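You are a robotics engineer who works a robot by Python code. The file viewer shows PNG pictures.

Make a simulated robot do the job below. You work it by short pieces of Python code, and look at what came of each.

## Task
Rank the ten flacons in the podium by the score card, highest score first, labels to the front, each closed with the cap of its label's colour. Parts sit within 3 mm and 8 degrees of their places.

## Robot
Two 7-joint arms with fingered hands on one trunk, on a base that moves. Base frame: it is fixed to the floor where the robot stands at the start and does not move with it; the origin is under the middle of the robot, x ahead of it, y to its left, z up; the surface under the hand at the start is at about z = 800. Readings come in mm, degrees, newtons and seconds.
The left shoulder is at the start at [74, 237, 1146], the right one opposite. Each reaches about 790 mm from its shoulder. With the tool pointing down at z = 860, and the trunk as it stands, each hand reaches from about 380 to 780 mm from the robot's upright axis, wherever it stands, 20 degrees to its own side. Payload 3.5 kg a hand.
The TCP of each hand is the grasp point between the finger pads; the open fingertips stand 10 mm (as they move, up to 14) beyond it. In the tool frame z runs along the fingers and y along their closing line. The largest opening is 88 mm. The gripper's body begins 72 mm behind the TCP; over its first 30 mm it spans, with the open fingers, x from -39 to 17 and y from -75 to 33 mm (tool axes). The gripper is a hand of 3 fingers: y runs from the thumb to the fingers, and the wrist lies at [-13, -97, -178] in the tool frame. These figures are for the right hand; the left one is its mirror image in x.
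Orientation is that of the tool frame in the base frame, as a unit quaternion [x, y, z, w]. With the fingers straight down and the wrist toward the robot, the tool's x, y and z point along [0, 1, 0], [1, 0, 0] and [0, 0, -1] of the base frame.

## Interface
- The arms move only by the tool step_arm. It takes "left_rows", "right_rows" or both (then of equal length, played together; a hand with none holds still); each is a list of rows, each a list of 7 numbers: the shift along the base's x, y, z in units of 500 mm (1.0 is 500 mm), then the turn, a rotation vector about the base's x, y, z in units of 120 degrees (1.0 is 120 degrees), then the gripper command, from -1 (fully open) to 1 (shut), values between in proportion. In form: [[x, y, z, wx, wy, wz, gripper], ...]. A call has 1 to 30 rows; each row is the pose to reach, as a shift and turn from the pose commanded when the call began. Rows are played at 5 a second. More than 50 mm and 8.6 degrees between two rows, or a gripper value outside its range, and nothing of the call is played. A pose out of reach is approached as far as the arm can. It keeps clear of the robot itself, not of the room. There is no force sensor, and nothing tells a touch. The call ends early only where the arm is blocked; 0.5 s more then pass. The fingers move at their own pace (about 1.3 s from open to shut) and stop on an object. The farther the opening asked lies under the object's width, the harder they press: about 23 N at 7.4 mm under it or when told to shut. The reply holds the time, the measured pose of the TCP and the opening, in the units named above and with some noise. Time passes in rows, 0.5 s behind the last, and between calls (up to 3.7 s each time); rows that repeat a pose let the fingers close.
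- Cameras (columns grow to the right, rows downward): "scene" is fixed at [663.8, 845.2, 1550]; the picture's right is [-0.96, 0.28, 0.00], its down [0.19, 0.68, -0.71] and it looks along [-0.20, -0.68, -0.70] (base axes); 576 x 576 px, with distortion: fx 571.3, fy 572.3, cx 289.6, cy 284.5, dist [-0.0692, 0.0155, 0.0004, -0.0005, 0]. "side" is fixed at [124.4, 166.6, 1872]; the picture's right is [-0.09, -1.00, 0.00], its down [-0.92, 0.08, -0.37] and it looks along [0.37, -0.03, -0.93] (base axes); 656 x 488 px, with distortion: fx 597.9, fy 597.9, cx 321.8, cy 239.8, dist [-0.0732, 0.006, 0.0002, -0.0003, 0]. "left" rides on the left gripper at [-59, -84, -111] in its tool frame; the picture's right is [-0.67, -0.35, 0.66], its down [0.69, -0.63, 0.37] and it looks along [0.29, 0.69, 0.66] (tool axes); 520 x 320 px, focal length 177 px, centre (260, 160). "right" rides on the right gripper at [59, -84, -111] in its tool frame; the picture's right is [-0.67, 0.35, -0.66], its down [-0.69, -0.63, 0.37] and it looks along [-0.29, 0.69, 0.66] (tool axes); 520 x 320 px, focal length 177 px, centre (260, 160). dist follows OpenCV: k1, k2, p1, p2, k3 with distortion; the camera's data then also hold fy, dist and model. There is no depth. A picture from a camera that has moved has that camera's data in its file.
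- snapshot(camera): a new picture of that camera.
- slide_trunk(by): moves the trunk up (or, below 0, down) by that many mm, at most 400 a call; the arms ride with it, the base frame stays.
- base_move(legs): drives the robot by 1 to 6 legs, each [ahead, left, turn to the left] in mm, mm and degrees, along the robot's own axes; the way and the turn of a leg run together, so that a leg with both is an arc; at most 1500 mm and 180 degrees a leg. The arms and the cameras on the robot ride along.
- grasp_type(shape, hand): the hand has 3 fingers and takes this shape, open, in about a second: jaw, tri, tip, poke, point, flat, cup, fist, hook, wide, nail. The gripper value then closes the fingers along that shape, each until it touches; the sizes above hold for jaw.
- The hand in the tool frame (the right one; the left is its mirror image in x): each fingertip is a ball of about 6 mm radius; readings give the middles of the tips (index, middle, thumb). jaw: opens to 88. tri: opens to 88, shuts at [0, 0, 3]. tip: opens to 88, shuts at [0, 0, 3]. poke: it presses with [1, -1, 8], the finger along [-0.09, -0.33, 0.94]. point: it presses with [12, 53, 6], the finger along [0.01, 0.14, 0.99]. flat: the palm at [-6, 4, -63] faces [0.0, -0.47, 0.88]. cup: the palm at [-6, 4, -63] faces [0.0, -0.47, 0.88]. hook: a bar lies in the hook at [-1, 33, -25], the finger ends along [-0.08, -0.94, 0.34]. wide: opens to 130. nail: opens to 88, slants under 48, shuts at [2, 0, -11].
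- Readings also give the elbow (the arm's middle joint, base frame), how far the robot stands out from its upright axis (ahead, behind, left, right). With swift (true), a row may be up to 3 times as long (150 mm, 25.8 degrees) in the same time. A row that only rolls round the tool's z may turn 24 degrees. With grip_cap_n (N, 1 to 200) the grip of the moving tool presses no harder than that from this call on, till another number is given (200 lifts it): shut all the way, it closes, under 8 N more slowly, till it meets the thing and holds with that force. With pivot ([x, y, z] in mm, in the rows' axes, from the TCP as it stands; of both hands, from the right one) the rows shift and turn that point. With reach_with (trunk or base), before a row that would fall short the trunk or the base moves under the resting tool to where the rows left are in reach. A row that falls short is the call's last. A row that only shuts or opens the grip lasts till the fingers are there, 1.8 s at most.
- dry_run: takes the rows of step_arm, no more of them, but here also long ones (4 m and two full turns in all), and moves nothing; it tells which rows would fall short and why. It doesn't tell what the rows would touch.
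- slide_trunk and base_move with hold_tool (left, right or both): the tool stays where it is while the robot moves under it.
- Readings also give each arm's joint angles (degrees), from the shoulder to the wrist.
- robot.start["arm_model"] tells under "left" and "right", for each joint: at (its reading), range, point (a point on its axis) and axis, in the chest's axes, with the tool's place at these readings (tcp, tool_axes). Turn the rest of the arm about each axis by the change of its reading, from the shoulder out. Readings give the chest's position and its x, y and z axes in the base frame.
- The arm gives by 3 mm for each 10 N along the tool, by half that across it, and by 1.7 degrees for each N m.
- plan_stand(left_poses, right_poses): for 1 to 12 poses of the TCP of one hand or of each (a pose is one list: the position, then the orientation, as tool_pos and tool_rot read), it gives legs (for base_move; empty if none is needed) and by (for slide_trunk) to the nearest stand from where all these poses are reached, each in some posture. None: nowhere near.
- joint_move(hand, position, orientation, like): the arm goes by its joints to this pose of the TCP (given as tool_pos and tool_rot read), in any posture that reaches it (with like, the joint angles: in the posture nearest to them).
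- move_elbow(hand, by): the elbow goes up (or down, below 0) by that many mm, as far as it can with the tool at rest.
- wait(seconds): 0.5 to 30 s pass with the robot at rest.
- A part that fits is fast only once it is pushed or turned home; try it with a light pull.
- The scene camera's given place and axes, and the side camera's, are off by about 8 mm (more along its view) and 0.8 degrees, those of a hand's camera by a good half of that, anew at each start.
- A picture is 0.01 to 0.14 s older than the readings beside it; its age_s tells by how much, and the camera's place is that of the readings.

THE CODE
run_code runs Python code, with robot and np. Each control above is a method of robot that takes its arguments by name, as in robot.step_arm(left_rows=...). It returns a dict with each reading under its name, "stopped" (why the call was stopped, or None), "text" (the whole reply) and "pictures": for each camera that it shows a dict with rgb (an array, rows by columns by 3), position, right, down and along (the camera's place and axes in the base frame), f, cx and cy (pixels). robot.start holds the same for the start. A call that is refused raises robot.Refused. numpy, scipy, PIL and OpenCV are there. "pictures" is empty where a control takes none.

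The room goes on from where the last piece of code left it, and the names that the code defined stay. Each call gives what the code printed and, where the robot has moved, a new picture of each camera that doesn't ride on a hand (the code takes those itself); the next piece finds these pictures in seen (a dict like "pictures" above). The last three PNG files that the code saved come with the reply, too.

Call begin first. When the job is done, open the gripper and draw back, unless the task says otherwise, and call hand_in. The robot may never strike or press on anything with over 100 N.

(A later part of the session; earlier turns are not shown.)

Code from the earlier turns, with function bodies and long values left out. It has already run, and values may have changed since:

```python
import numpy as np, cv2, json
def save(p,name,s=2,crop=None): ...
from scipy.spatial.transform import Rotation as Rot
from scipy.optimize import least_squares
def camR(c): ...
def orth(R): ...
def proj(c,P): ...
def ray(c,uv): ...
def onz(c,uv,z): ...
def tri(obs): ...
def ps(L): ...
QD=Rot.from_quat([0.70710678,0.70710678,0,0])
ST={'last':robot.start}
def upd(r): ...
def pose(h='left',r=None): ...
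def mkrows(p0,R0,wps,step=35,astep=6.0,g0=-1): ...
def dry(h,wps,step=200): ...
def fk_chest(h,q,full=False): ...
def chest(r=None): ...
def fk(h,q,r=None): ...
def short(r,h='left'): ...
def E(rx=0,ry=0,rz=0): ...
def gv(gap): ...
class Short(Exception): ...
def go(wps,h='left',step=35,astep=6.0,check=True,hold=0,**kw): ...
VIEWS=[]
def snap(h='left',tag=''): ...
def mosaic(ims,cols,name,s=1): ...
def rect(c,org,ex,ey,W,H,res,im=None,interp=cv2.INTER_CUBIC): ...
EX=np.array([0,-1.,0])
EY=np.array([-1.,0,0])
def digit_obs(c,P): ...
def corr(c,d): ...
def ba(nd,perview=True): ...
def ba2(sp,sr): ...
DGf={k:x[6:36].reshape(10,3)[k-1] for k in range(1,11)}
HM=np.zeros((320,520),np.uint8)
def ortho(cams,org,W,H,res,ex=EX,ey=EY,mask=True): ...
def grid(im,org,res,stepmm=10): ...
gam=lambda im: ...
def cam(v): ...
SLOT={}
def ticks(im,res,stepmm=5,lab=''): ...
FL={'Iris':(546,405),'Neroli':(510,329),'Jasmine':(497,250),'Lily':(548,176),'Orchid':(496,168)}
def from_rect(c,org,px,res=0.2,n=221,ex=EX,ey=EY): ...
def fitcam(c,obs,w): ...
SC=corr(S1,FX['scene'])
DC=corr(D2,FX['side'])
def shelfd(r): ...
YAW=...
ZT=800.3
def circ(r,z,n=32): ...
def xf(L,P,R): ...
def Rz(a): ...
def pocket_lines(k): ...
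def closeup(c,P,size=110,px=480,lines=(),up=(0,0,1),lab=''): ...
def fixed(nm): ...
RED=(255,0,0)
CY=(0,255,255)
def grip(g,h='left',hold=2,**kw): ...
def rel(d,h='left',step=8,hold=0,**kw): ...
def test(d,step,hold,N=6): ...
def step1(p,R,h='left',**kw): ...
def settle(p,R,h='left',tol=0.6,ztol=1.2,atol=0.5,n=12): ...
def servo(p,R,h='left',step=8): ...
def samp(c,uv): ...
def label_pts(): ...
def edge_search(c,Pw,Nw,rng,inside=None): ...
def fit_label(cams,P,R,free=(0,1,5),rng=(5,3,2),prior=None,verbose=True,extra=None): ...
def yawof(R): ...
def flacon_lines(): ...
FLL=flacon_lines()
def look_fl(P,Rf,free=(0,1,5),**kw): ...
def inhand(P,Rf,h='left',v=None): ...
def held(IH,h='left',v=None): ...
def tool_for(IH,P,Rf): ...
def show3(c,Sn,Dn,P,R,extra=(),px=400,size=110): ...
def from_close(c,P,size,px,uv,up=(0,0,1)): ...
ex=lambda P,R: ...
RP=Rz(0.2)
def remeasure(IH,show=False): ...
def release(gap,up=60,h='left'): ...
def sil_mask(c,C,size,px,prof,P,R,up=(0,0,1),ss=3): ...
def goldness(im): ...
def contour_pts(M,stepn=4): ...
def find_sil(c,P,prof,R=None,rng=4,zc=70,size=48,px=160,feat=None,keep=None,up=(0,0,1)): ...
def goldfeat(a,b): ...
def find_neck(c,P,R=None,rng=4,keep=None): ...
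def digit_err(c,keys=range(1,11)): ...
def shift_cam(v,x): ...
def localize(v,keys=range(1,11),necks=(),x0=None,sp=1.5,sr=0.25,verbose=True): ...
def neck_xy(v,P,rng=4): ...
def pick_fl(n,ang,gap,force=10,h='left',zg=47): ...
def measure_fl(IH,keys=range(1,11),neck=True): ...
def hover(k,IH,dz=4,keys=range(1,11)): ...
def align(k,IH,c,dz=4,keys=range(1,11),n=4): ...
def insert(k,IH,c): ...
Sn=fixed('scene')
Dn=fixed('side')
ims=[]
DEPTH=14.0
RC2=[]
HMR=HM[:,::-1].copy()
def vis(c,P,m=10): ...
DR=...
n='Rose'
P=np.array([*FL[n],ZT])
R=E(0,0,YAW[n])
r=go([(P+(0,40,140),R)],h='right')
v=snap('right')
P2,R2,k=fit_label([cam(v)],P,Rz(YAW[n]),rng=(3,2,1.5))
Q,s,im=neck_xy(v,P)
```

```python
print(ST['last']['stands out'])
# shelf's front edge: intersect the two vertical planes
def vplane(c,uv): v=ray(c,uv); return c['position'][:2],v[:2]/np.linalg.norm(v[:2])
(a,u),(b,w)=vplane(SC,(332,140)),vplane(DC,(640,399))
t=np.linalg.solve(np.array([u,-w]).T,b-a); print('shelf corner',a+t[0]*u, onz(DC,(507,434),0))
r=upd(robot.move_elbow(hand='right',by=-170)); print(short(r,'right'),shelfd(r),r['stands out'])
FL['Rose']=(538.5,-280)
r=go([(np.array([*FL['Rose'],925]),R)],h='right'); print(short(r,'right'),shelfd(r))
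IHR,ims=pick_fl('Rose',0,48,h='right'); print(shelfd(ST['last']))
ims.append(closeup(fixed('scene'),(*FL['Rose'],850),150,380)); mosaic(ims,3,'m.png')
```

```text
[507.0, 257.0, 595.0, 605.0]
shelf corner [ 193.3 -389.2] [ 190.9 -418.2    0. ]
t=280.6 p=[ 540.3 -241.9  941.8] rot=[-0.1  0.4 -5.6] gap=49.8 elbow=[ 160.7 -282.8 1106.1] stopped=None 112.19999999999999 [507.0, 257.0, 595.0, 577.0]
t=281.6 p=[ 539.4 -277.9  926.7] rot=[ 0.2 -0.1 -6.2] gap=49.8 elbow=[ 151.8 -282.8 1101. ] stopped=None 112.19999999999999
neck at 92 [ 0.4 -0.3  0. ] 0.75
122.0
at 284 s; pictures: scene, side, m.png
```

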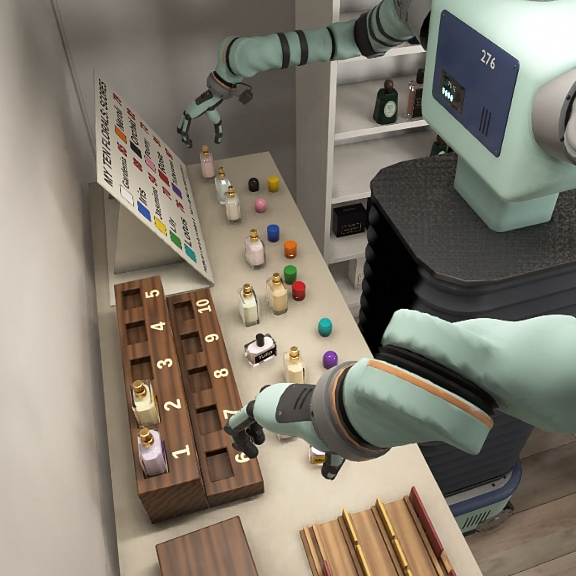

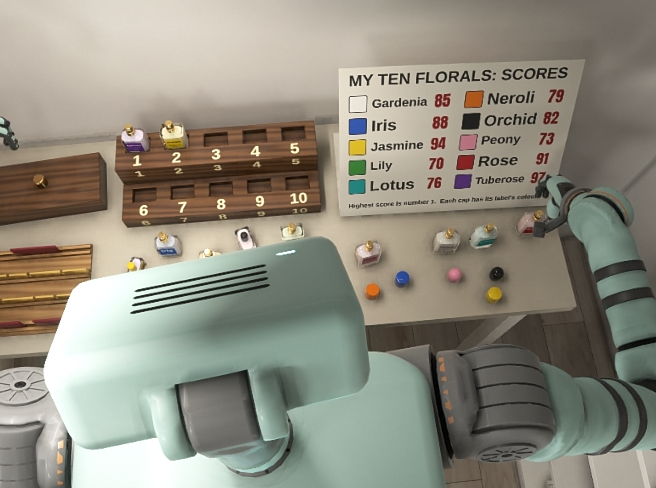

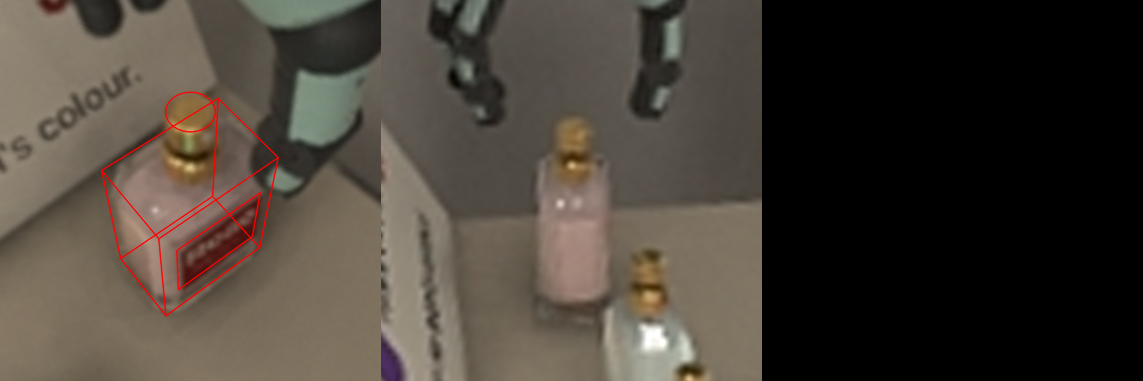

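```python
def pick_fl(n,ang,gap,force=10,h='left',zg=47,smin=0.62):
    P=np.array([*FL[n],ZT]); Rf=Rz(YAW[n]); R=E(0,0,ang+YAW[n]); ims=[]
    go([(P+(0,0,92),R,gv(gap))],h=h,step=15); settle(P+(0,0,92),R,h,tol=1.2,ztol=2)
    v=snap(h); P2,s,im=neck_xy(v,P); print('neck at 92',P2-P,round(s,2))
    ims.append(closeup(cam(v),P2+(0,0,42),110,320,lines=[(xf(FLL,P2,Rf),RED)]))
    if s<smin or np.linalg.norm(P2-P)>4.5: return None,ims
    servo(P2+(0,0,zg+22),R,h,step=12); v=snap(h); P3,s,im=neck_xy(v,P2,3); print('neck at 70',P3-P,round(s,2))
    if s<smin: ims.append(closeup(cam(v),P2+(0,0,42),110,320,lines=[(xf(FLL,P2,Rf),RED)])); return None,ims
    P2=(P2+P3)/2
    servo(P2+(0,0,zg),R,h,step=11); r=settle(P2+(0,0,zg),R,h,tol=0.8); print(short(r,h))
    r=grip(1,h=h,grip_cap_n=force); print(r[h+'_finger_gap'],r[h+'_fingertips'])
    v=snap(h); ims.append(closeup(cam(v),P2+(0,0,42),110,320,lines=[(xf(FLL,P2,Rf),RED)]))
    if r[h+'_finger_gap']<12: return None,ims
    return inhand(P2,Rf,h,v),ims
IHR,ims=pick_fl('Rose',0,48,h='right')
if IHR is not None:
    rel((0,0,16),'right',step=8); r=rel((0,0,100),'right',step=25); print(short(r,'right'),shelfd(r))
    p,R=tool_for(IHR,(550,98,ZT),Rz(0))
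    r=go([((535,-100,968),R)],h='right',step=30); print(short(r,'right'),shelfd(r))
    r=go([((535,60,968),R),(p+(0,0,100),R)],h='right',step=30); print(short(r,'right'),shelfd(r))
    v=snap('right'); c=localize(v); Ph=c['tp']+c['tR'].apply(IHR[0]); Rh=c['tR']*IHR[1]
    P,Rf,k=fit_label([c],Ph,Rh,free=(0,1,3,4,5),prior=[3,3,1,1,4],rng=(4,2)); print(P,Rf.as_rotvec(degrees=True))
    ims+=show3(c,fixed('scene'),fixed('side'),P,Rf,px=320)[:2]
mosaic(ims,4,'m.png')
```

```text
neck at 92 [ 0.3 -0.4  0. ] 0.77
neck at 70 [ 1.3 -0.8  0. ] 0.7
t=289.9 p=[ 539.2 -279.8  846.5] rot=[-0.3  0.  -6. ] gap=48.6 elbow=[ 157.8 -257.7 1061.4] stopped=None
21.2 [[4.6, 14.9, 3.0], [-8.8, 16.1, 2.7], [0.8, -19.3, 2.3]]
t=294.4 p=[ 537.9 -281.   965. ] rot=[-0.5  0.  -6. ] gap=20.7 elbow=[ 156.1 -295.5 1124.5] stopped=None 99.5
t=296.4 p=[ 535.9 -101.4  967.9] rot=[-0.1  0.2  0. ] gap=20.2 elbow=[ 207.  -279.4 1090. ] stopped=None 116.22116846771075
t=298.9 p=[551.9  99.9 943.7] rot=[-0.1  0.2  0.2] gap=20.3 elbow=[ 324.  -145.9 1009. ] stopped=None 280.52060530378156
loc n 6 err [-0.8  0.3  0.6] [-0.14, -0.33, -0.01] res 0.34
fit n 35 med px 0.29 x [2.28, -0.92, 0.0, 1.11, 8.24, 0.67]
[547.1  98.9 898.4] [1.1 8.1 0.8]
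at 299 s; pictures: scene, side, m.png
```

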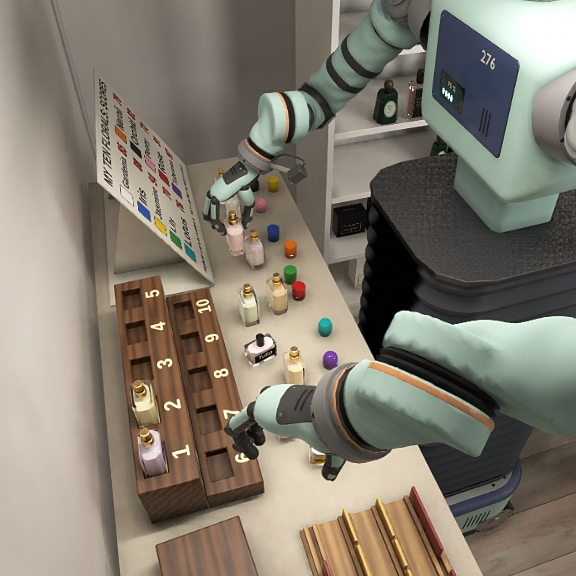

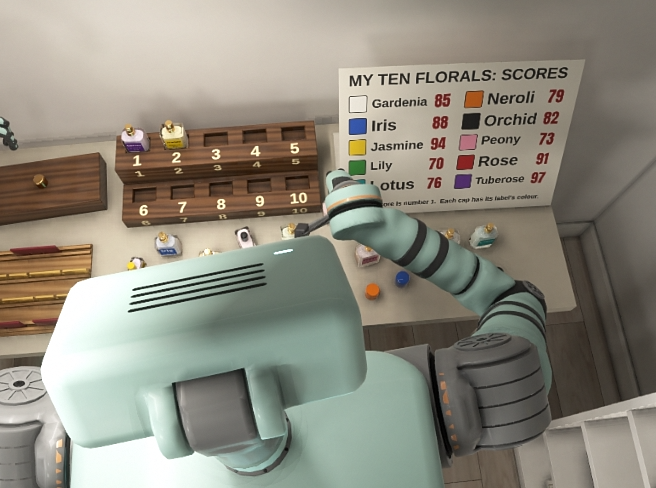

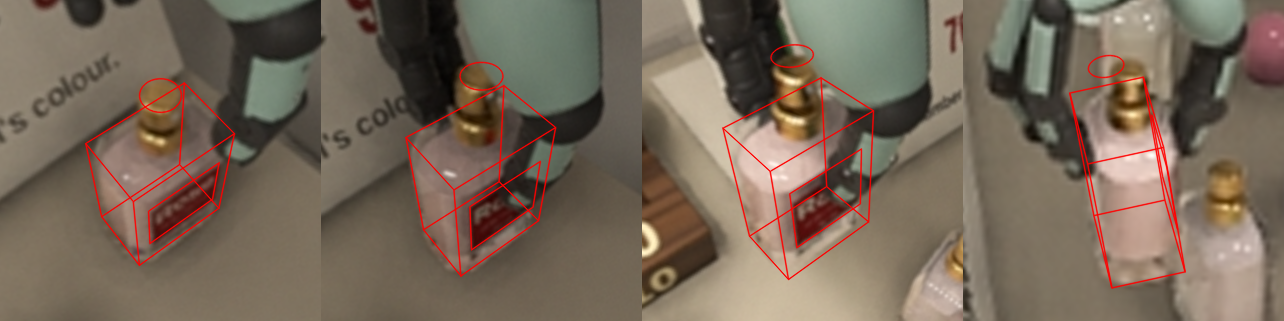

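```python
def setdown(IH,xy,yaw,gap,h='right',up=75):
    p,R=tool_for(IH,(*xy,ZT),Rz(yaw)); settle((p[0],p[1],pose(h)[0][2]),R,h,tol=1.2)
    servo(p+(0,0,10),R,h,step=15); servo(p+(0,0,3),R,h); r=step1(p-(0,0,0.7),R,h); e=pose(h)[0]-p
    if e[2]>0.6: r=step1(p-(0,0,0.7),R,h); e=pose(h)[0]-p
    print('down',e); return release(gap,up,h)
r=setdown(IHR,(550,98),0,46); FL['Rose']=(548.5,98); YAW['Rose']=0
v=snap('right'); ims=[closeup(cam(v),(*FL['Rose'],842),110,320,lines=[(xf(FLL,(*FL['Rose'],ZT),Rz(0)),RED)])]
n='Lotus'; P=np.array([*FL[n],ZT]); R=E(0,0,YAW[n])
r=go([((545,60,960),E()),((525,-120,950),R),(P+(0,0,125),R)],h='right'); print(short(r,'right'),shelfd(r))
IHR,im2=pick_fl('Lotus',0,48,h='right'); ims+=im2
if IHR is not None:
    rel((0,0,16),'right',step=8); r=rel((0,0,95),'right',step=25); print(short(r,'right'),shelfd(r))
    p,R=tool_for(IHR,(548,-28,ZT),Rz(0))
    r=go([(p+(0,0,108),R)],h='right',step=25); print(short(r,'right'),shelfd(r))
    ims.append(closeup(fixed('scene'),p+(0,0,100),150,320))
    r=setdown(IHR,(548,-28),0,46); FL['Lotus']=(546.5,-28); YAW['Lotus']=0
    v=snap('right'); ims.append(closeup(cam(v),(*FL['Lotus'],842),110,320,lines=[(xf(FLL,(*FL['Lotus'],ZT),Rz(0)),RED)]))
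mosaic(ims,5,'m.png')
```

```text
down [-1.5 -0.4 -0.1]
t=312.3 p=[ 521.6 -180.9  930.8] rot=[ 0.  -0.2  6.2] gap=45.6 elbow=[ 156.3 -300.4 1135.8] stopped=None 94.60000000000002
neck at 92 [ 2.  -1.3  0. ] 0.74
neck at 70 [ 1.7 -1.4  0. ] 0.68
t=318.5 p=[ 523.1 -183.   848.2] rot=[ 0.  -0.3  5.9] gap=47.3 elbow=[ 152.9 -275.4 1083.7] stopped=None
22.8 [[5.1, 17.3, 3.3], [-8.9, 17.4, 3.2], [1.1, -18.6, 1.6]]
t=323.0 p=[ 524.8 -184.9  959.5] rot=[-0.1 -0.2  5.9] gap=22.3 elbow=[ 156.6 -307.4 1154.6] stopped=None 87.60000000000002
t=325.6 p=[545.8 -27.8 955.9] rot=[-0.2 -0.6  0. ] gap=22.3 elbow=[ 259.8 -250.9 1070.6] stopped=None 157.99952531574263
down [ 1.9  0.2 -2. ]
at 337 s; pictures: scene, side, m.png
```

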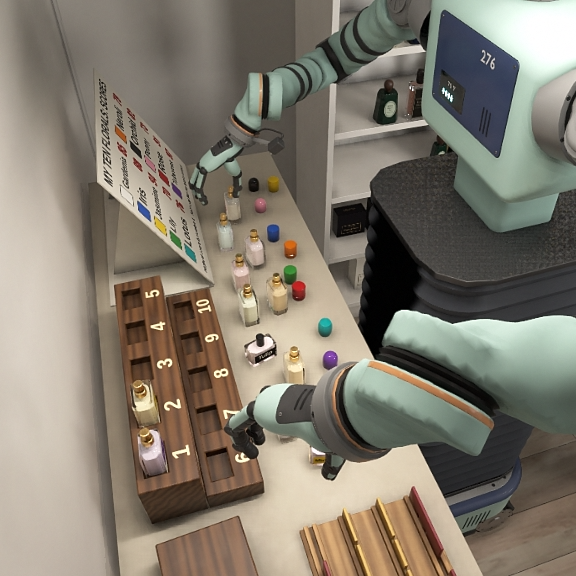

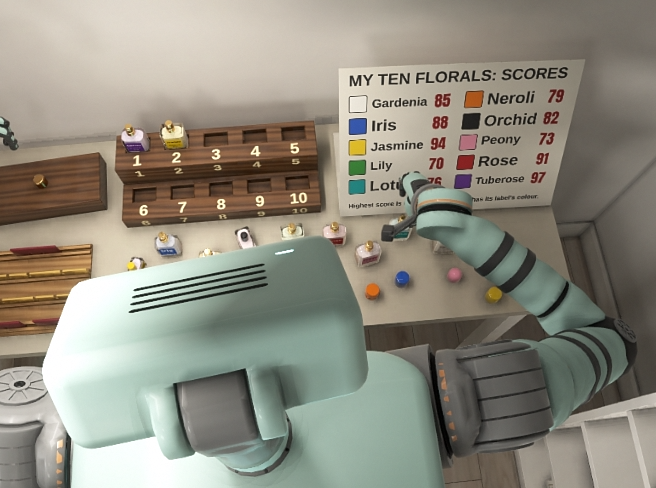

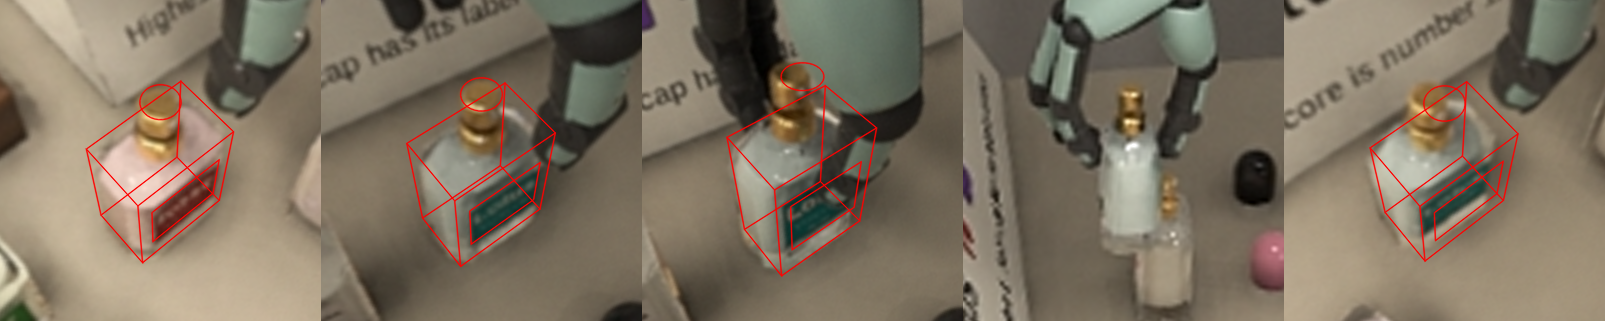

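```python
def locate(n,cams,rng=6):
    P=np.array([*FL[n],ZT]); out=[]
    for c in cams:
        uv,s,im=find_neck(c,P,rng=rng); Q=onz(c,uv,ZT+70); out.append((Q[:2].round(1).tolist(),round(s,2)))
    print(n,out); return out
vR=VIEWS[-1]
def park_right():
    by=ST['last']['robot x, y, heading'][1]
    r=go([((580,by-300,1030),E())],h='right'); 
    if r['right_elbow'][2]>1060: r=upd(robot.move_elbow(hand='right',by=1030-r['right_elbow'][2]))
    r=go([((625,by-425,1068),E(0,0,-10))],h='right')
    if r['right_elbow'][2]>1065: r=upd(robot.move_elbow(hand='right',by=1046-r['right_elbow'][2]))
    print(short(r,'right'),shelfd(r))
park_right()
Sn=fixed('scene'); Dn=fixed('side')
for n in ('Rose','Lotus','Gardenia','Peony'):
    o=locate(n,[Sn,Dn]+([cam(vR)] if n=='Lotus' else []))
ims=[ticks(rect(Dn,(FL[n][0]-13,FL[n][1],829),EX,EY,60,40,0.2)[0],0.2,5,n) for n in ('Rose','Lotus','Gardenia','Peony')]
mosaic(ims,4,'m.png')
e=ST['last']['right_elbow']; assert e[0]>300 or e[1]>-200
r=upd(robot.base_move(legs=[[0,-88,0]])); print(r['robot x, y, heading'],short(r,'right'),shelfd(r))
```

```text
t=340.4 p=[ 626.1 -200.3 1068. ] rot=[ 0.2 -0.1 -9.8] gap=45.0 elbow=[ 311.6 -214.6 1058.1] stopped=None 214.80158286195194
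Rose [([546.3, 98.5], 1.41), ([547.4, 99.7], 1.3)]
Lotus [([548.6, -26.0], 1.01), ([551.4, -24.8], 1.06), ([551.2, -25.6], 0.81)]
Gardenia [([516.1, -109.2], 1.03), ([517.6, -108.5], 1.1)]
Peony [([504.6, 39.4], 1.45), ([505.8, 41.1], 1.22)]
[153.8, 131.8, 0.2] t=342.1 p=[ 625.3 -293.2 1065.8] rot=[  0.3  -0.2 -10.1] gap=45.0 elbow=[ 311.  -305.8 1057.2] stopped=None 146.33058463629536
at 342 s; pictures: scene, side, m.png
```

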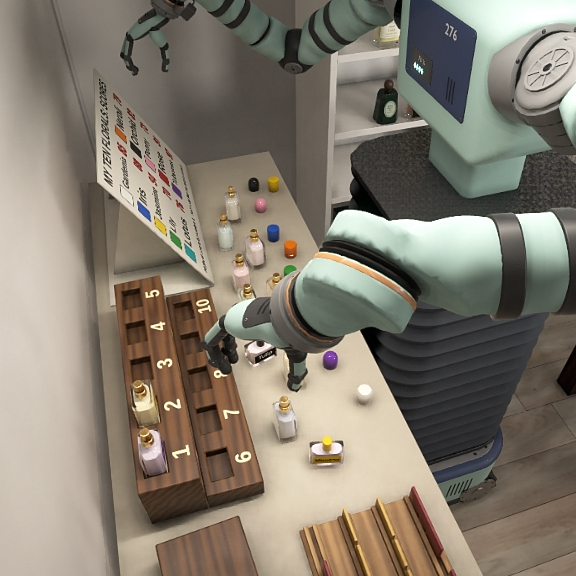

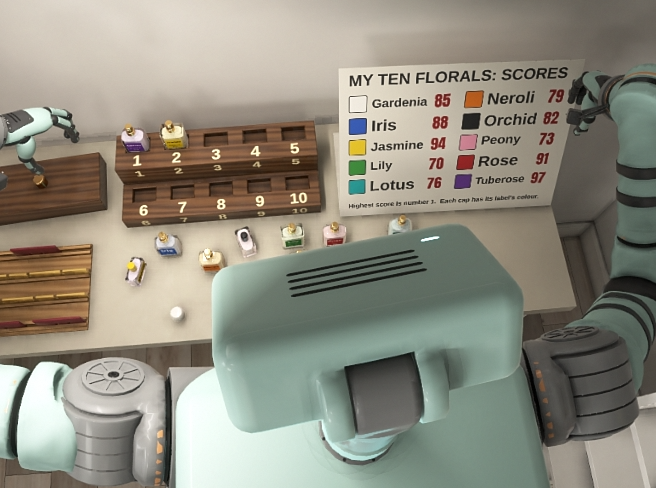

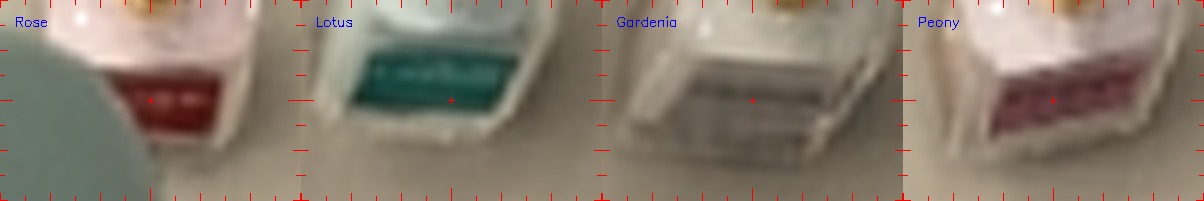

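```python
FL['Rose']=(547,99); YAW['Rose']=-2.5; FL['Lotus']=(550,-25.5); YAW['Lotus']=-2.5
PLACED={1:'Tuberose',2:'Jasmine'}
def fetch(n,gap=56):
    P=np.array([*FL[n],ZT]); R=E(0,0,-90+YAW[n]); p0,R0=pose()
    if p0[0]>640: go([((630,p0[1],max(p0[2],1005)),R0,gv(gap),25)])
    go([(np.array([P[0],P[1],985]),R,gv(gap))]); r=go([(P+(0,0,125),R)],step=20)
    return pick_fl(n,-90,gap)
def carry(k,IH):
    rel((0,0,16),step=8); p,R=tool_for(IH,SLOT[k],RP); p0=pose()[0]
    zc=997 if k<=5 else 975
    r=go([((p0[0],p0[1],zc),pose()[1],None,25)])
    assert r['left_finger_gap']>25
    r=go([((min(p[0]-40,680),p[1],zc),R,None,28)]); print(short(r))
    IH,P,Rf,c=measure_fl(IH)
    return hover(k,IH)
def finish(k,n,IH,c,ims):
    IH,c,ok=align(k,IH,c)
    if ok: ok=insert(k,IH,c)
    IH2,P,Rf,c=measure_fl(IH); print('end',P-SLOT[k],Rf.as_rotvec(degrees=True),ok)
    ims+=show3(c,fixed('scene'),fixed('side'),P,Rf,[(pocket_lines(k),CY)],px=320,size=120)
    if ok and np.abs((P-SLOT[k])[:2]).max()<2.8 and np.degrees(Rf.magnitude())<5:
        r=release(54,60); PLACED[k]=n; print('released',short(r))
    return IH,c
n,k='Rose',3
IH,ims=fetch(n)
if IH is not None:
    IH,P,Rf,c=carry(k,IH); IH,c=finish(k,n,IH,c,ims)
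mosaic(ims,5,'m.png')
```

```text
neck at 92 [-0.9  1.5  0. ] 1.05
neck at 70 [-2.3  1.6  0. ] 1.06
t=354.2 p=[544.9 100.3 847.4] rot=[ -0.3   0.1 -92.5] gap=56.9 elbow=[ 428.1  448.9 1082.1] stopped=None
37.2 [[-4.7, 22.9, 2.8], [9.4, 22.6, 3.4], [-0.3, -27.1, 1.8]]
t=362.1 p=[680.9 313.2 993.8] rot=[ -0.7  -0.4 -90.2] gap=35.2 elbow=[ 432.9  537.9 1180.3] stopped=None
loc n 5 err [ 1.1  0.3 -0.4] [0.07, 0.05, -0.07] res 0.51
fit n 28 med px 0.19 x [-0.34, -0.31, 0.0, 3.31, 0.22, 5.49]
  neck 1.15 in hand [ 0.  -2.7 46.9] tips [[-5.8, 22.8, 3.5], [9.4, 22.6, 3.4], [-0.3, -27.1, 1.8]]
loc n 8 err [ 0.6 -0.2 -0.1] [-0.04, 0.14, -0.06] res 0.59
fit n 33 med px 0.19 x [0.21, -0.07, 0.0, -5.05, 0.31, -4.11]
  neck 1.32 in hand [ 0.2  1.3 47. ] tips [[-5.2, 22.7, 3.0], [8.8, 21.0, 2.3], [0.0, -26.7, 3.0]]
base off [ 1.1 -4.2  3.3] rot [-5.   0.3 -3.9] t=367.9 p=[736.9 308.8 941.2] rot=[ -2.6  -2.8 -95.2] gap=35.0 elbow=[ 477.5  441.6 1166.1] stopped=None [666.0, 258.0, 372.0, 508.0]
off [ 1.1 -4.2  3.3] [-5.   0.3 -4.1]
loc n 8 err [ 1.1 -0.6  0.3] [0.02, 0.17, -0.08] res 0.55
fit n 37 med px 0.15 x [-0.93, 0.66, 0.0, -1.99, -0.05, -1.04]
  neck 1.31 in hand [-0.6  2.2 46.9] tips [[-5.2, 22.7, 3.0], [8.8, 21.0, 2.3], [0.0, -26.7, 3.0]]
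off [-0.5 -1.6  4.2] [-2.  -0.1 -1.1]
loc n 8 err [1.8 0.3 1.2] [-0.03, 0.13, -0.07] res 0.59
fit n 36 med px 0.12 x [-1.94, 0.74, 0.0, -0.38, -0.07, 0.76]
  neck 1.23 in hand [-2.5  1.8 47. ] tips [[-5.2, 22.7, 3.0], [8.8, 21.0, 2.3], [0.0, -26.7, 3.0]]
off [-1.1  1.   6. ] [-0.5 -0.3  0.5]
loc n 8 err [ 0.2 -0.1  0.4] [-0.01, 0.18, -0.17] res 0.54
fit n 35 med px 0.13 x [2.18, 0.59, 0.0, 0.58, 0.05, -0.08]
  neck 1.25 in hand [-0.4  0.7 47. ] tips [[-5.2, 22.7, 3.0], [8.8, 21.0, 2.3], [0.0, -26.7, 3.0]]
off [0.4 0.9 2.7] [ 0.6  0.3 -0.2]
 ins -2 [ 0.7  1.  -0.2] 34.6
 ins -7 [ 1.4 -0.6  2. ] 35.1
 ins -14.3 [ 0.  -0.5  0.2] 35.7
loc n 8 err [0.7 0.2 0.9] [-0.14, 0.16, -0.12] res 0.63
fit n 29 med px 0.18 x [0.71, -1.27, 0.0, -0.1, 0.41, -0.11]
  neck 1.19 in hand [-0.   2.  46.9] tips [[-5.1, 23.3, 4.3], [8.2, 23.5, 2.1], [0.2, -26.8, 2.4]]
end [  1.1  -2.2 -13.7] [-0.8  0.7  0. ] True
released t=384.4 p=[737.1 307.6 980.9] rot=[  2.3   2.4 -90.9] gap=53.9 elbow=[ 469.4  468.3 1186.8] stopped=None
at 384 s; pictures: scene, side, m.png
```

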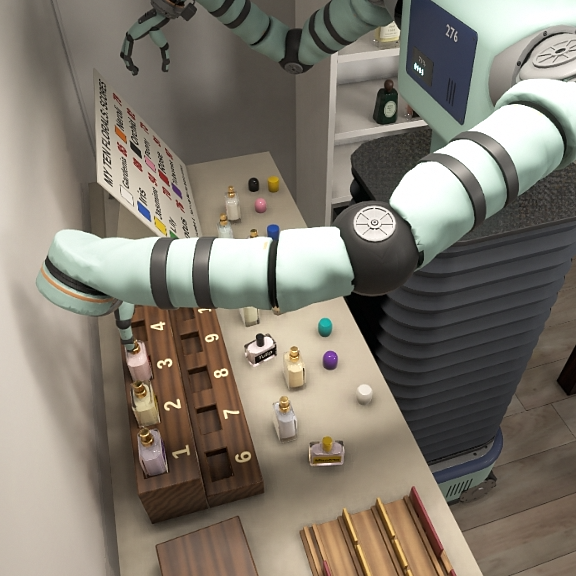

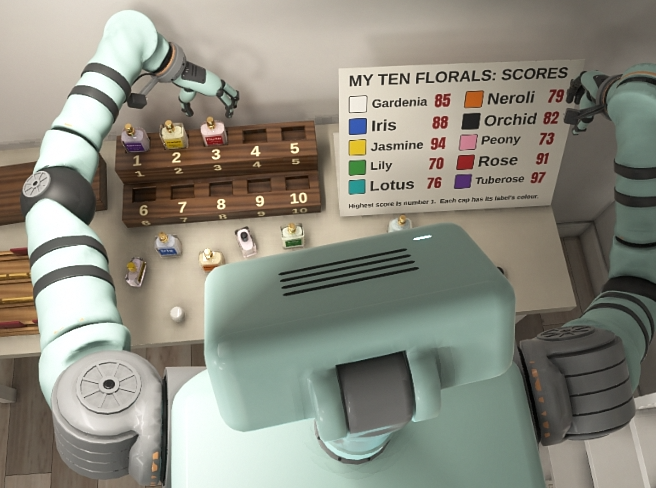

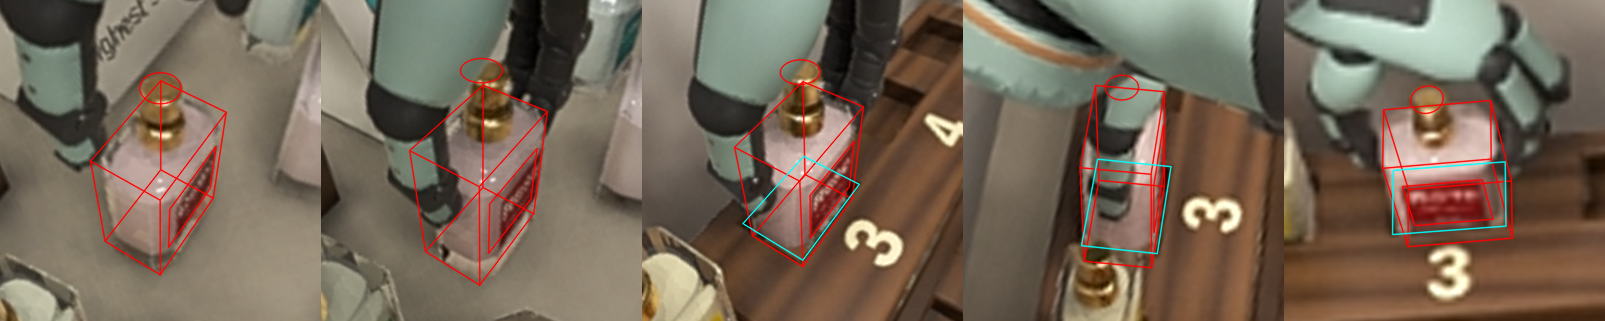

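```python
def tool_slot(IH,k,dz):
    R=RP*IH[1].inv(); z,y,x=(R*QD.inv()).as_euler('ZYX',degrees=True)
    if k<=5: R=E(np.clip(x*0.6,-2,2),np.clip(y*0.6,-2,0.3),np.clip(z,-92,-85))
    else: R=E(np.clip(x*0.6,-2.5,2.5),np.clip(y*0.6,-2.5,2.5),np.clip(z,-96,-84))
    return SLOT[k]+(0,0,dz)-R.apply(IH[0]),R
def hover(k,IH,dz=4,keys=range(1,11)):
    p,R=tool_slot(IH,k,dz)
    go([(p+(0,0,45),R,None,15),(p+(0,0,10),R,None,12)]); settle(p,R,tol=0.8)
    IH,P,Rf,c=measure_fl(IH,keys)
    print('hover',short(ST['last']),ST['last']['stands out'])
    return IH,P,Rf,c
def align(k,IH,c,dz=4,keys=range(1,11),n=5):
    for i in range(n):
        P=c['tp']+c['tR'].apply(IH[0]); Rf=c['tR']*IH[1]
        off=P-SLOT[k]; a=(Rf*RP.inv()).as_rotvec(degrees=True); print('off',off,a)
        if abs(off[0])<1.0 and abs(off[1])<1.1 and abs(a[2])<2.5 and np.linalg.norm(a[:2])<3: return IH,c,True
        p,R=tool_slot(IH,k,dz); settle(p-c['err'][:3],R,tol=0.6,atol=0.6)
        IH,P,Rf,c=measure_fl(IH,keys)
    return IH,c,False
def insert(k,IH,c):
    for dz in (-2,-8,-DEPTH-0.2):
        p,R=tool_slot(IH,k,dz); p=p-c['err'][:3]; r=step1(p,R); e=pose()[0]-p; print(' ins',dz,e,r['left_finger_gap'])
        if e[2]>3: return False
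    if e[2]>0.8: r=step1(p,R); print(' ins again',pose()[0]-p)
    return True
import io,contextlib
def quiet(f):
    def g(*a,**k):
        with contextlib.redirect_stdout(io.StringIO()): return f(*a,**k)
    return g
_measure_fl=measure_fl; measure_fl=quiet(_measure_fl)
def do_fl(n,k,gap=56):
    global IH,c
    IH,ims=fetch(n,gap)
    if IH is not None:
        IH,P,Rf,c=carry(k,IH); IH,c=finish(k,n,IH,c,ims)
    mosaic(ims,5,'m.png')
YAW['Iris']=-0.5
do_fl('Iris',4)
```

```text
neck at 92 [-1.   1.1  0. ] 1.18
neck at 70 [ 0.2 -0.   0. ] 1.11
t=394.8 p=[552.9 411.1 848.3] rot=[ -0.1  -0.5 -90.3] gap=55.3 elbow=[ 316.4  617.9 1130.9] stopped=None
36.3 [[-4.5, 23.5, 3.1], [9.0, 23.9, 3.2], [0.8, -26.5, 1.7]]
t=402.2 p=[676.9 233.7 991.5] rot=[ -0.2  -0.7 -89.9] gap=0.0 elbow=[ 456.7  503.  1175.5] stopped=None
hover t=410.7 p=[735.8 237.8 942.5] rot=[ -0.4  -0.4 -84.7] gap=0.0 elbow=[ 474.6  439.9 1164.1] stopped=None [646.0, 258.0, 378.0, 508.0]
off [-0.8  5.5  2.7] [-0.4  0.8 -0.8]
off [-1.8  4.6  4.6] [-0.6  0.5 -1.3]
off [-1.5  3.6  3.7] [-0.7  1.3 -0.9]
off [-1.5  1.1  6.4] [-0.1  0.1 -1.3]
off [-1.   3.5  3.6] [-1.1  1.1 -0.8]
end [-2.2  5.1  5.8] [-0.8  1.1 -0.4] False
at 440 s; pictures: scene, side, m.png
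```

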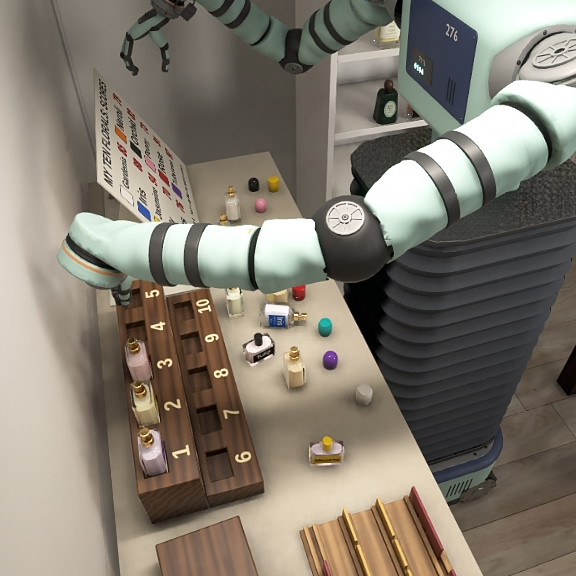

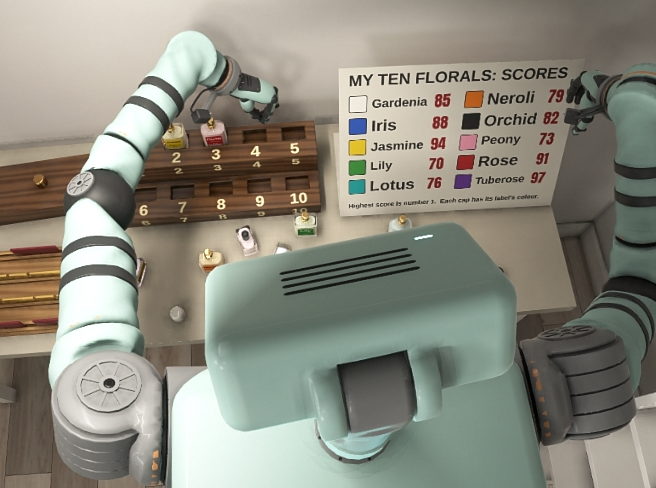

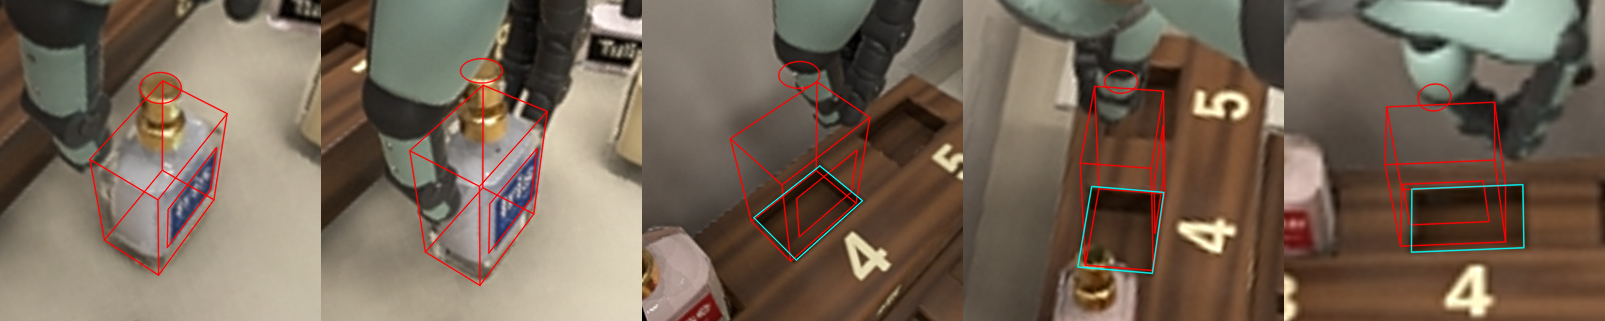

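```python
r=rel((0,0,60),step=15)
r=go([((630,260,1010),E(0,0,-85),gv(60),20)]); v1=snap()
r=go([((580,330,990),E(0,0,-20))]); v2=snap()
r=go([((570,270,980),E(0,0,0))]); v3=snap()
r=go([((600,560,1100),E(0,0,-40))]); print(short(r))
Sn=fixed('scene')
mosaic([closeup(S,(520,210,820),260,640) for S in (SC,Sn)],2,'s.png')
cs=[localize(v) for v in (v2,v3)]
mosaic([grid(rect(c,(520,200,825),EX,EY,260,200,0.35)[0],(520,200),0.35) for c in cs],2,'m.png')
```

```text
t=451.6 p=[ 597.4  559.3 1096.9] rot=[  0.   -0.3 -39.7] gap=60.1 elbow=[ 245.5  662.5 1309.4] stopped=None
loc n 7 err [0.6 0.9 0.4] [0.05, -0.03, 0.03] res 0.18
loc n 6 err [-0.4 -1.  -0.2] [-0.01, 0.03, -0.0] res 0.16
at 452 s; pictures: scene, side, s.png, m.png
```

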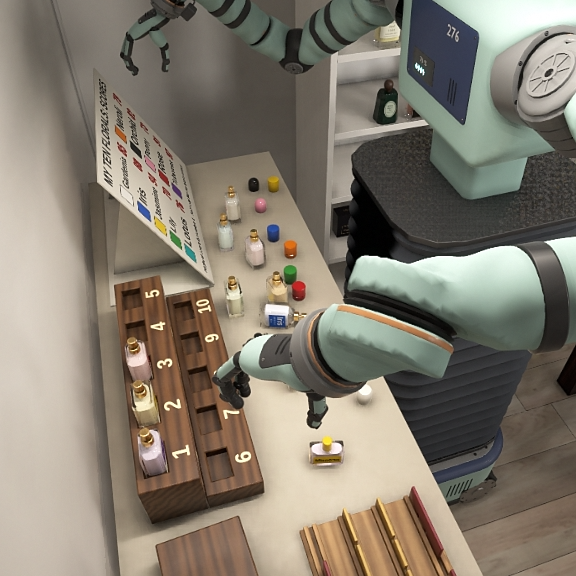

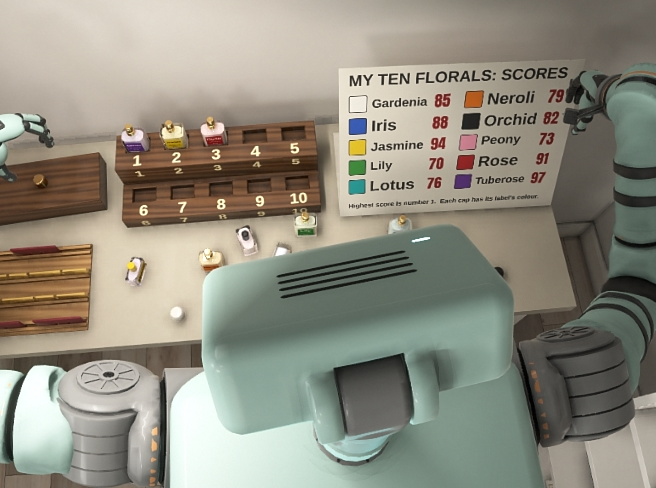

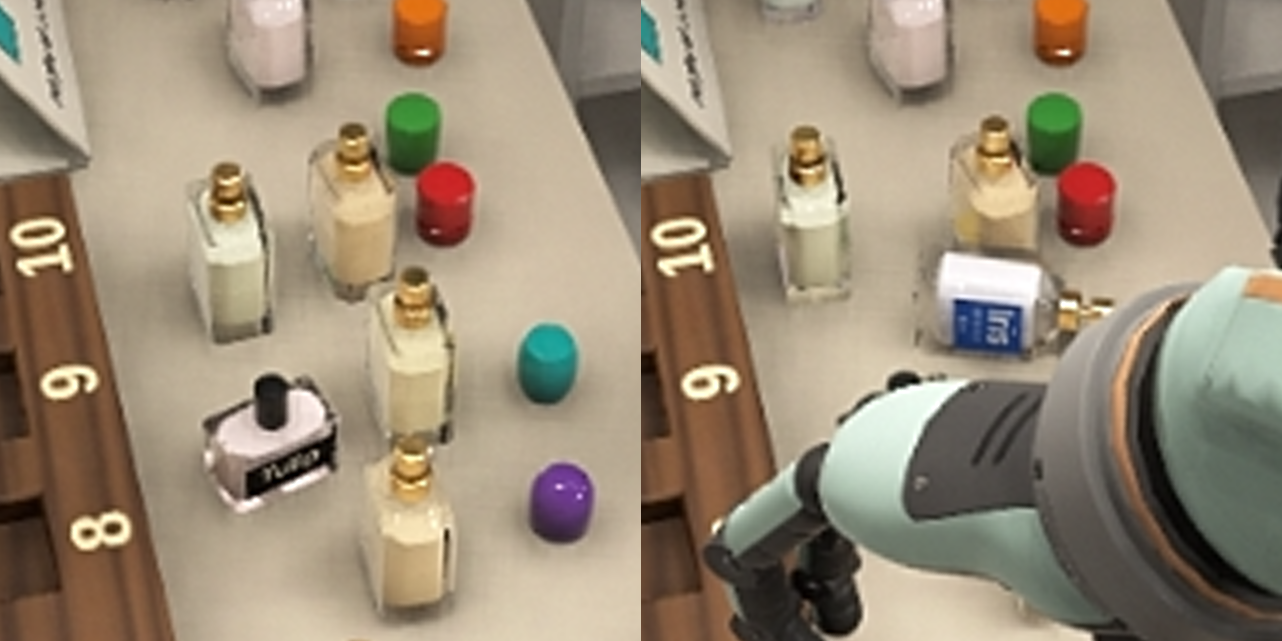

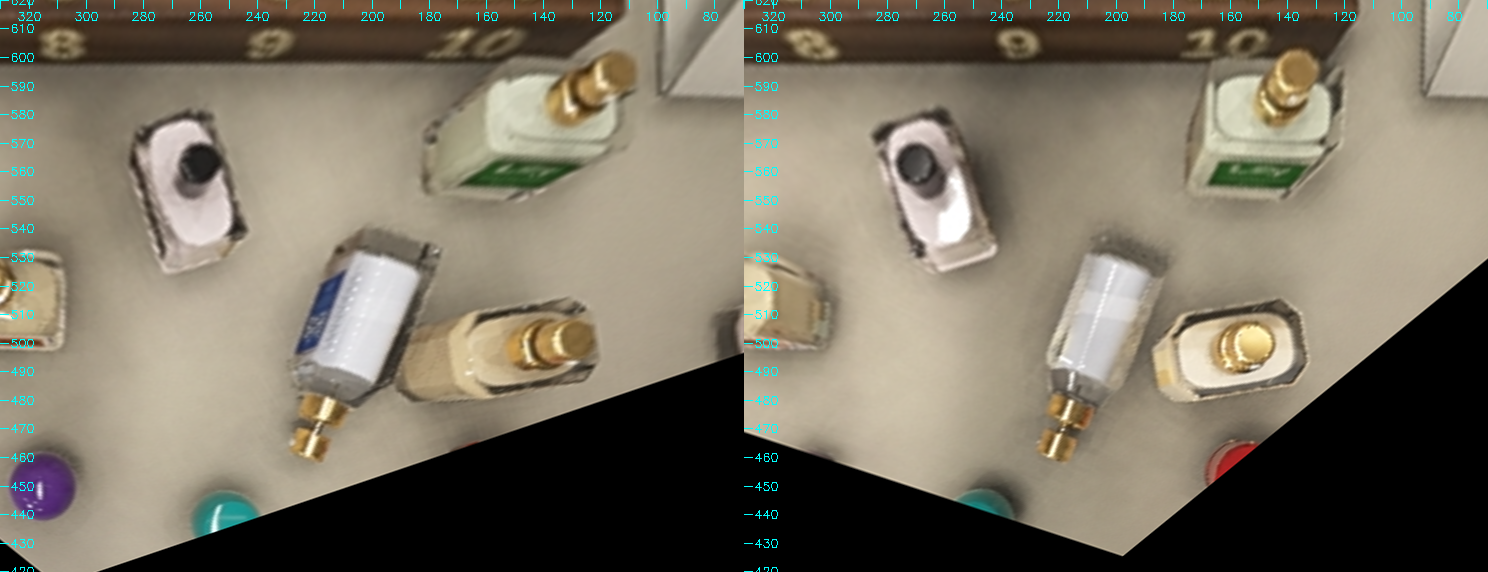

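```python
c1=localize(v1); c2,c3=cs
FL['Orchid']=(497,161); FL['Lily']=(570,154)
for n in ('Orchid','Lily','Neroli'): locate(n,[c1,c2,c3,Sn])
def lying(base,head):
    a=np.array([np.cos(np.radians(head)),np.sin(np.radians(head)),0]); Y=np.array([0,0,1.]); X=np.cross(Y,a)
    return np.array([*base,ZT+20]),Rot.from_matrix(np.array([X,Y,a]).T)
PI,RI=lying((534.5,196),161.5)
PI2,RI2,k=fit_label([c1,c2,Sn],PI,RI,free=(0,2,4),rng=(4,3,2)); print(PI2,RI2.apply([0,0,1]).round(3).tolist())
for n in ('Lily',):
    P,Rf,k=fit_label([c2,c3],np.array([*FL[n],ZT]),Rz(0),rng=(4,3,2)); print(n,P,yawof(Rf))
L=[(xf(FLL,PI2,RI2),RED),(xf(FLL,(*FL['Orchid'],ZT),Rz(9)),CY)]
mosaic([closeup(c,(500,190,830),140,400,lines=L,up=(1,0,0) if c is not Sn else (0,0,1)) for c in (c1,c2,c3,Sn)],4,'m.png')
```

```text
loc n 5 err [1.3 0.2 0.7] [0.1, 0.04, 0.05] res 0.57
Orchid [([495.3, 162.7], 1.33), ([495.7, 162.9], 1.43), ([495.6, 163.0], 1.5), ([495.0, 161.7], 1.28)]
Lily [([570.6, 151.3], 1.46), ([571.2, 151.5], 1.44), ([570.5, 151.7], 1.29), ([570.6, 150.4], 1.66)]
Neroli [([512.9, 329.0], 1.35), ([513.8, 329.7], 1.5), ([514.2, 329.8], 1.47), ([515.8, 335.1], 0.29)]
fit n 88 med px 0.24 x [0.79, 0.0, 0.3, 0.0, -0.54, 0.0]
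[533.8 194.9 820.3] [-0.945, 0.326, 0.0]
fit n 85 med px 0.22 x [0.6, -2.63, 0.0, 0.0, 0.0, -2.37]
Lily [570.6 151.4 800.3] -2.3682007045071645
at 452 s; pictures: m.png
```

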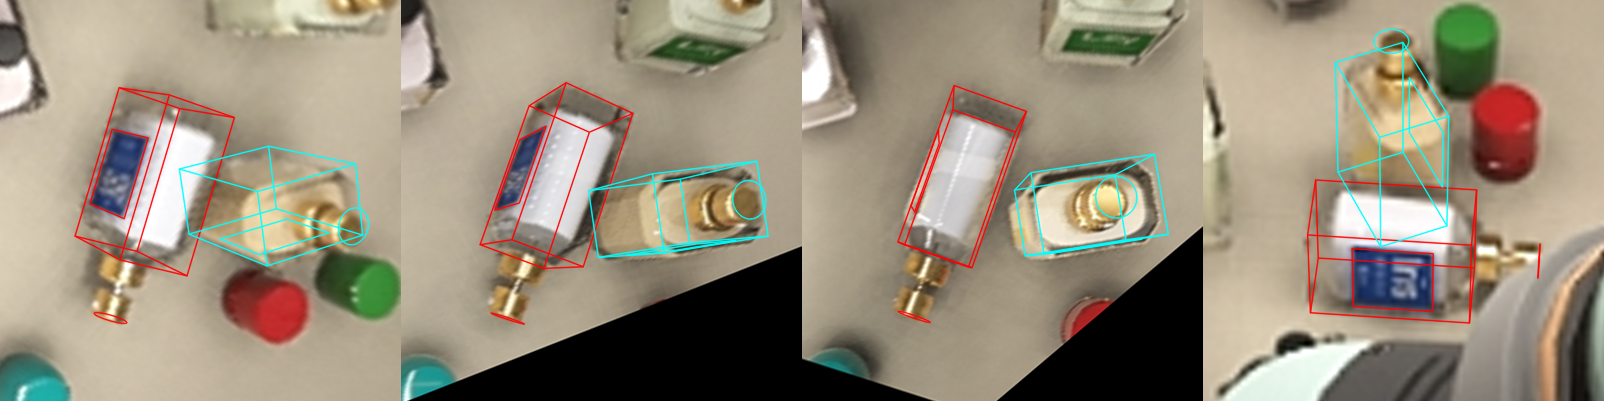

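```python
FL['Orchid']=(495.5,162.7); YAW['Orchid']=11; FL['Lily']=(570.7,151.4); YAW['Lily']=-2.4
class Lost(Exception): pass
def chk(lo,h='left'):
    g=ST['last'][h+'_finger_gap']
    if g<lo: raise Lost('gap %s'%g)
def pick_fl(n,ang,gap,force=14,h='left',zg=41,smin=0.62,dx=2.0):
    P=np.array([*FL[n],ZT]); Rf=Rz(YAW[n]); R=E(0,0,ang+YAW[n]); ims=[]; o=-R.apply((dx,0,0))
    go([(P+o+(0,0,92),R,gv(gap))],h=h,step=15); settle(P+o+(0,0,92),R,h,tol=1.2,ztol=2)
    v=snap(h); P2,s,im=neck_xy(v,P); print('neck at 92',P2-P,round(s,2))
    ims.append(closeup(cam(v),P2+(0,0,42),110,320,lines=[(xf(FLL,P2,Rf),RED)]))
    if s<smin or np.linalg.norm(P2-P)>4.5: return None,ims
    servo(P2+o+(0,0,69),R,h,step=12); v=snap(h); P3,s,im=neck_xy(v,P2,3); print('neck at 69',P3-P,round(s,2))
    if s<smin: ims.append(closeup(cam(v),P2+(0,0,42),110,320,lines=[(xf(FLL,P2,Rf),RED)])); return None,ims
    P2=(P2+P3+0.5*P)/2.5
    servo(P2+o+(0,0,zg),R,h,step=11); r=settle(P2+o+(0,0,zg),R,h,tol=0.7); print(short(r,h))
    r=grip(1,h=h,grip_cap_n=force); print(r[h+'_finger_gap'],r[h+'_fingertips'])
    v=snap(h); ims.append(closeup(cam(v),P2+(0,0,42),110,320,lines=[(xf(FLL,P2,Rf),RED)]))
    if r[h+'_finger_gap']<12: return None,ims
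    return inhand(P2,Rf,h,v),ims
n='Orchid'; P=np.array([*FL[n],ZT]); R=E(0,0,YAW[n])
r=go([((560,300,1000),E(0,0,0),gv(44)),(P+(0,0,125),R)]); print(short(r))
IH,ims=pick_fl(n,0,44,zg=44,dx=3)
if IH is not None:
    rel((0,0,16),step=8); r=rel((0,0,80),step=20); chk(14)
    p,R=tool_for(IH,(553,411,ZT),Rz(0))
    r=go([((520,280,pose()[0][2]),R)],step=18); chk(14); r=go([(p+(0,0,96),R)],step=18); chk(14); print(short(r),r['left_fingertips'])
    ims.append(closeup(fixed('scene'),p+(0,0,90),150,320))
    r=setdown(IH,(553,411),0,46,h='left'); FL[n]=(552,411); YAW[n]=0
    v=snap(); c=localize(v); locate(n,[c]); P,Rf,k=fit_label([c],np.array([*FL[n],ZT]),Rz(0),rng=(4,3,2)); print(P,yawof(Rf))
    ims.append(closeup(c,P+(0,0,42),110,320,lines=[(xf(FLL,P,Rf),RED)]))
mosaic(ims,4,'m.png')
```

```text
t=455.2 p=[497.7 159.4 926.7] rot=[-0.2  0.2 11. ] gap=43.2 elbow=[ 448.7  436.6 1104.7] stopped=None
neck at 92 [-0.4  1.8  0. ] 1.12
neck at 69 [-0.4  1.   0. ] 1.1
t=467.3 p=[497.  160.3 845.6] rot=[-0.2 -0.2 10.7] gap=43.2 elbow=[ 429.   433.6 1076. ] stopped=None
22.1 [[-5.7, 14.9, 3.2], [9.0, 16.4, 2.7], [-0.6, -19.0, 2.5]]
t=476.0 p=[555.3 407.2 943.2] rot=[ 0.2 -0.2 -0.5] gap=20.7 elbow=[ 314.3  646.6 1225.9] stopped=None [[-3.0, 14.5, 3.3], [9.0, 16.4, 2.7], [-0.2, -19.5, 2.6]]
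down [ 1.1  0.5 -1.7]
loc n 7 err [-1.  -1.1  0.8] [-0.01, -0.08, -0.06] res 0.32
Orchid [([552.4, 410.5], 0.82)]
fit n 41 med px 0.11 x [0.66, -0.4, 0.0, 0.0, 0.0, -2.96]
[552.7 410.6 800.3] -2.9640354590948186
at 492 s; pictures: scene, side, m.png
```

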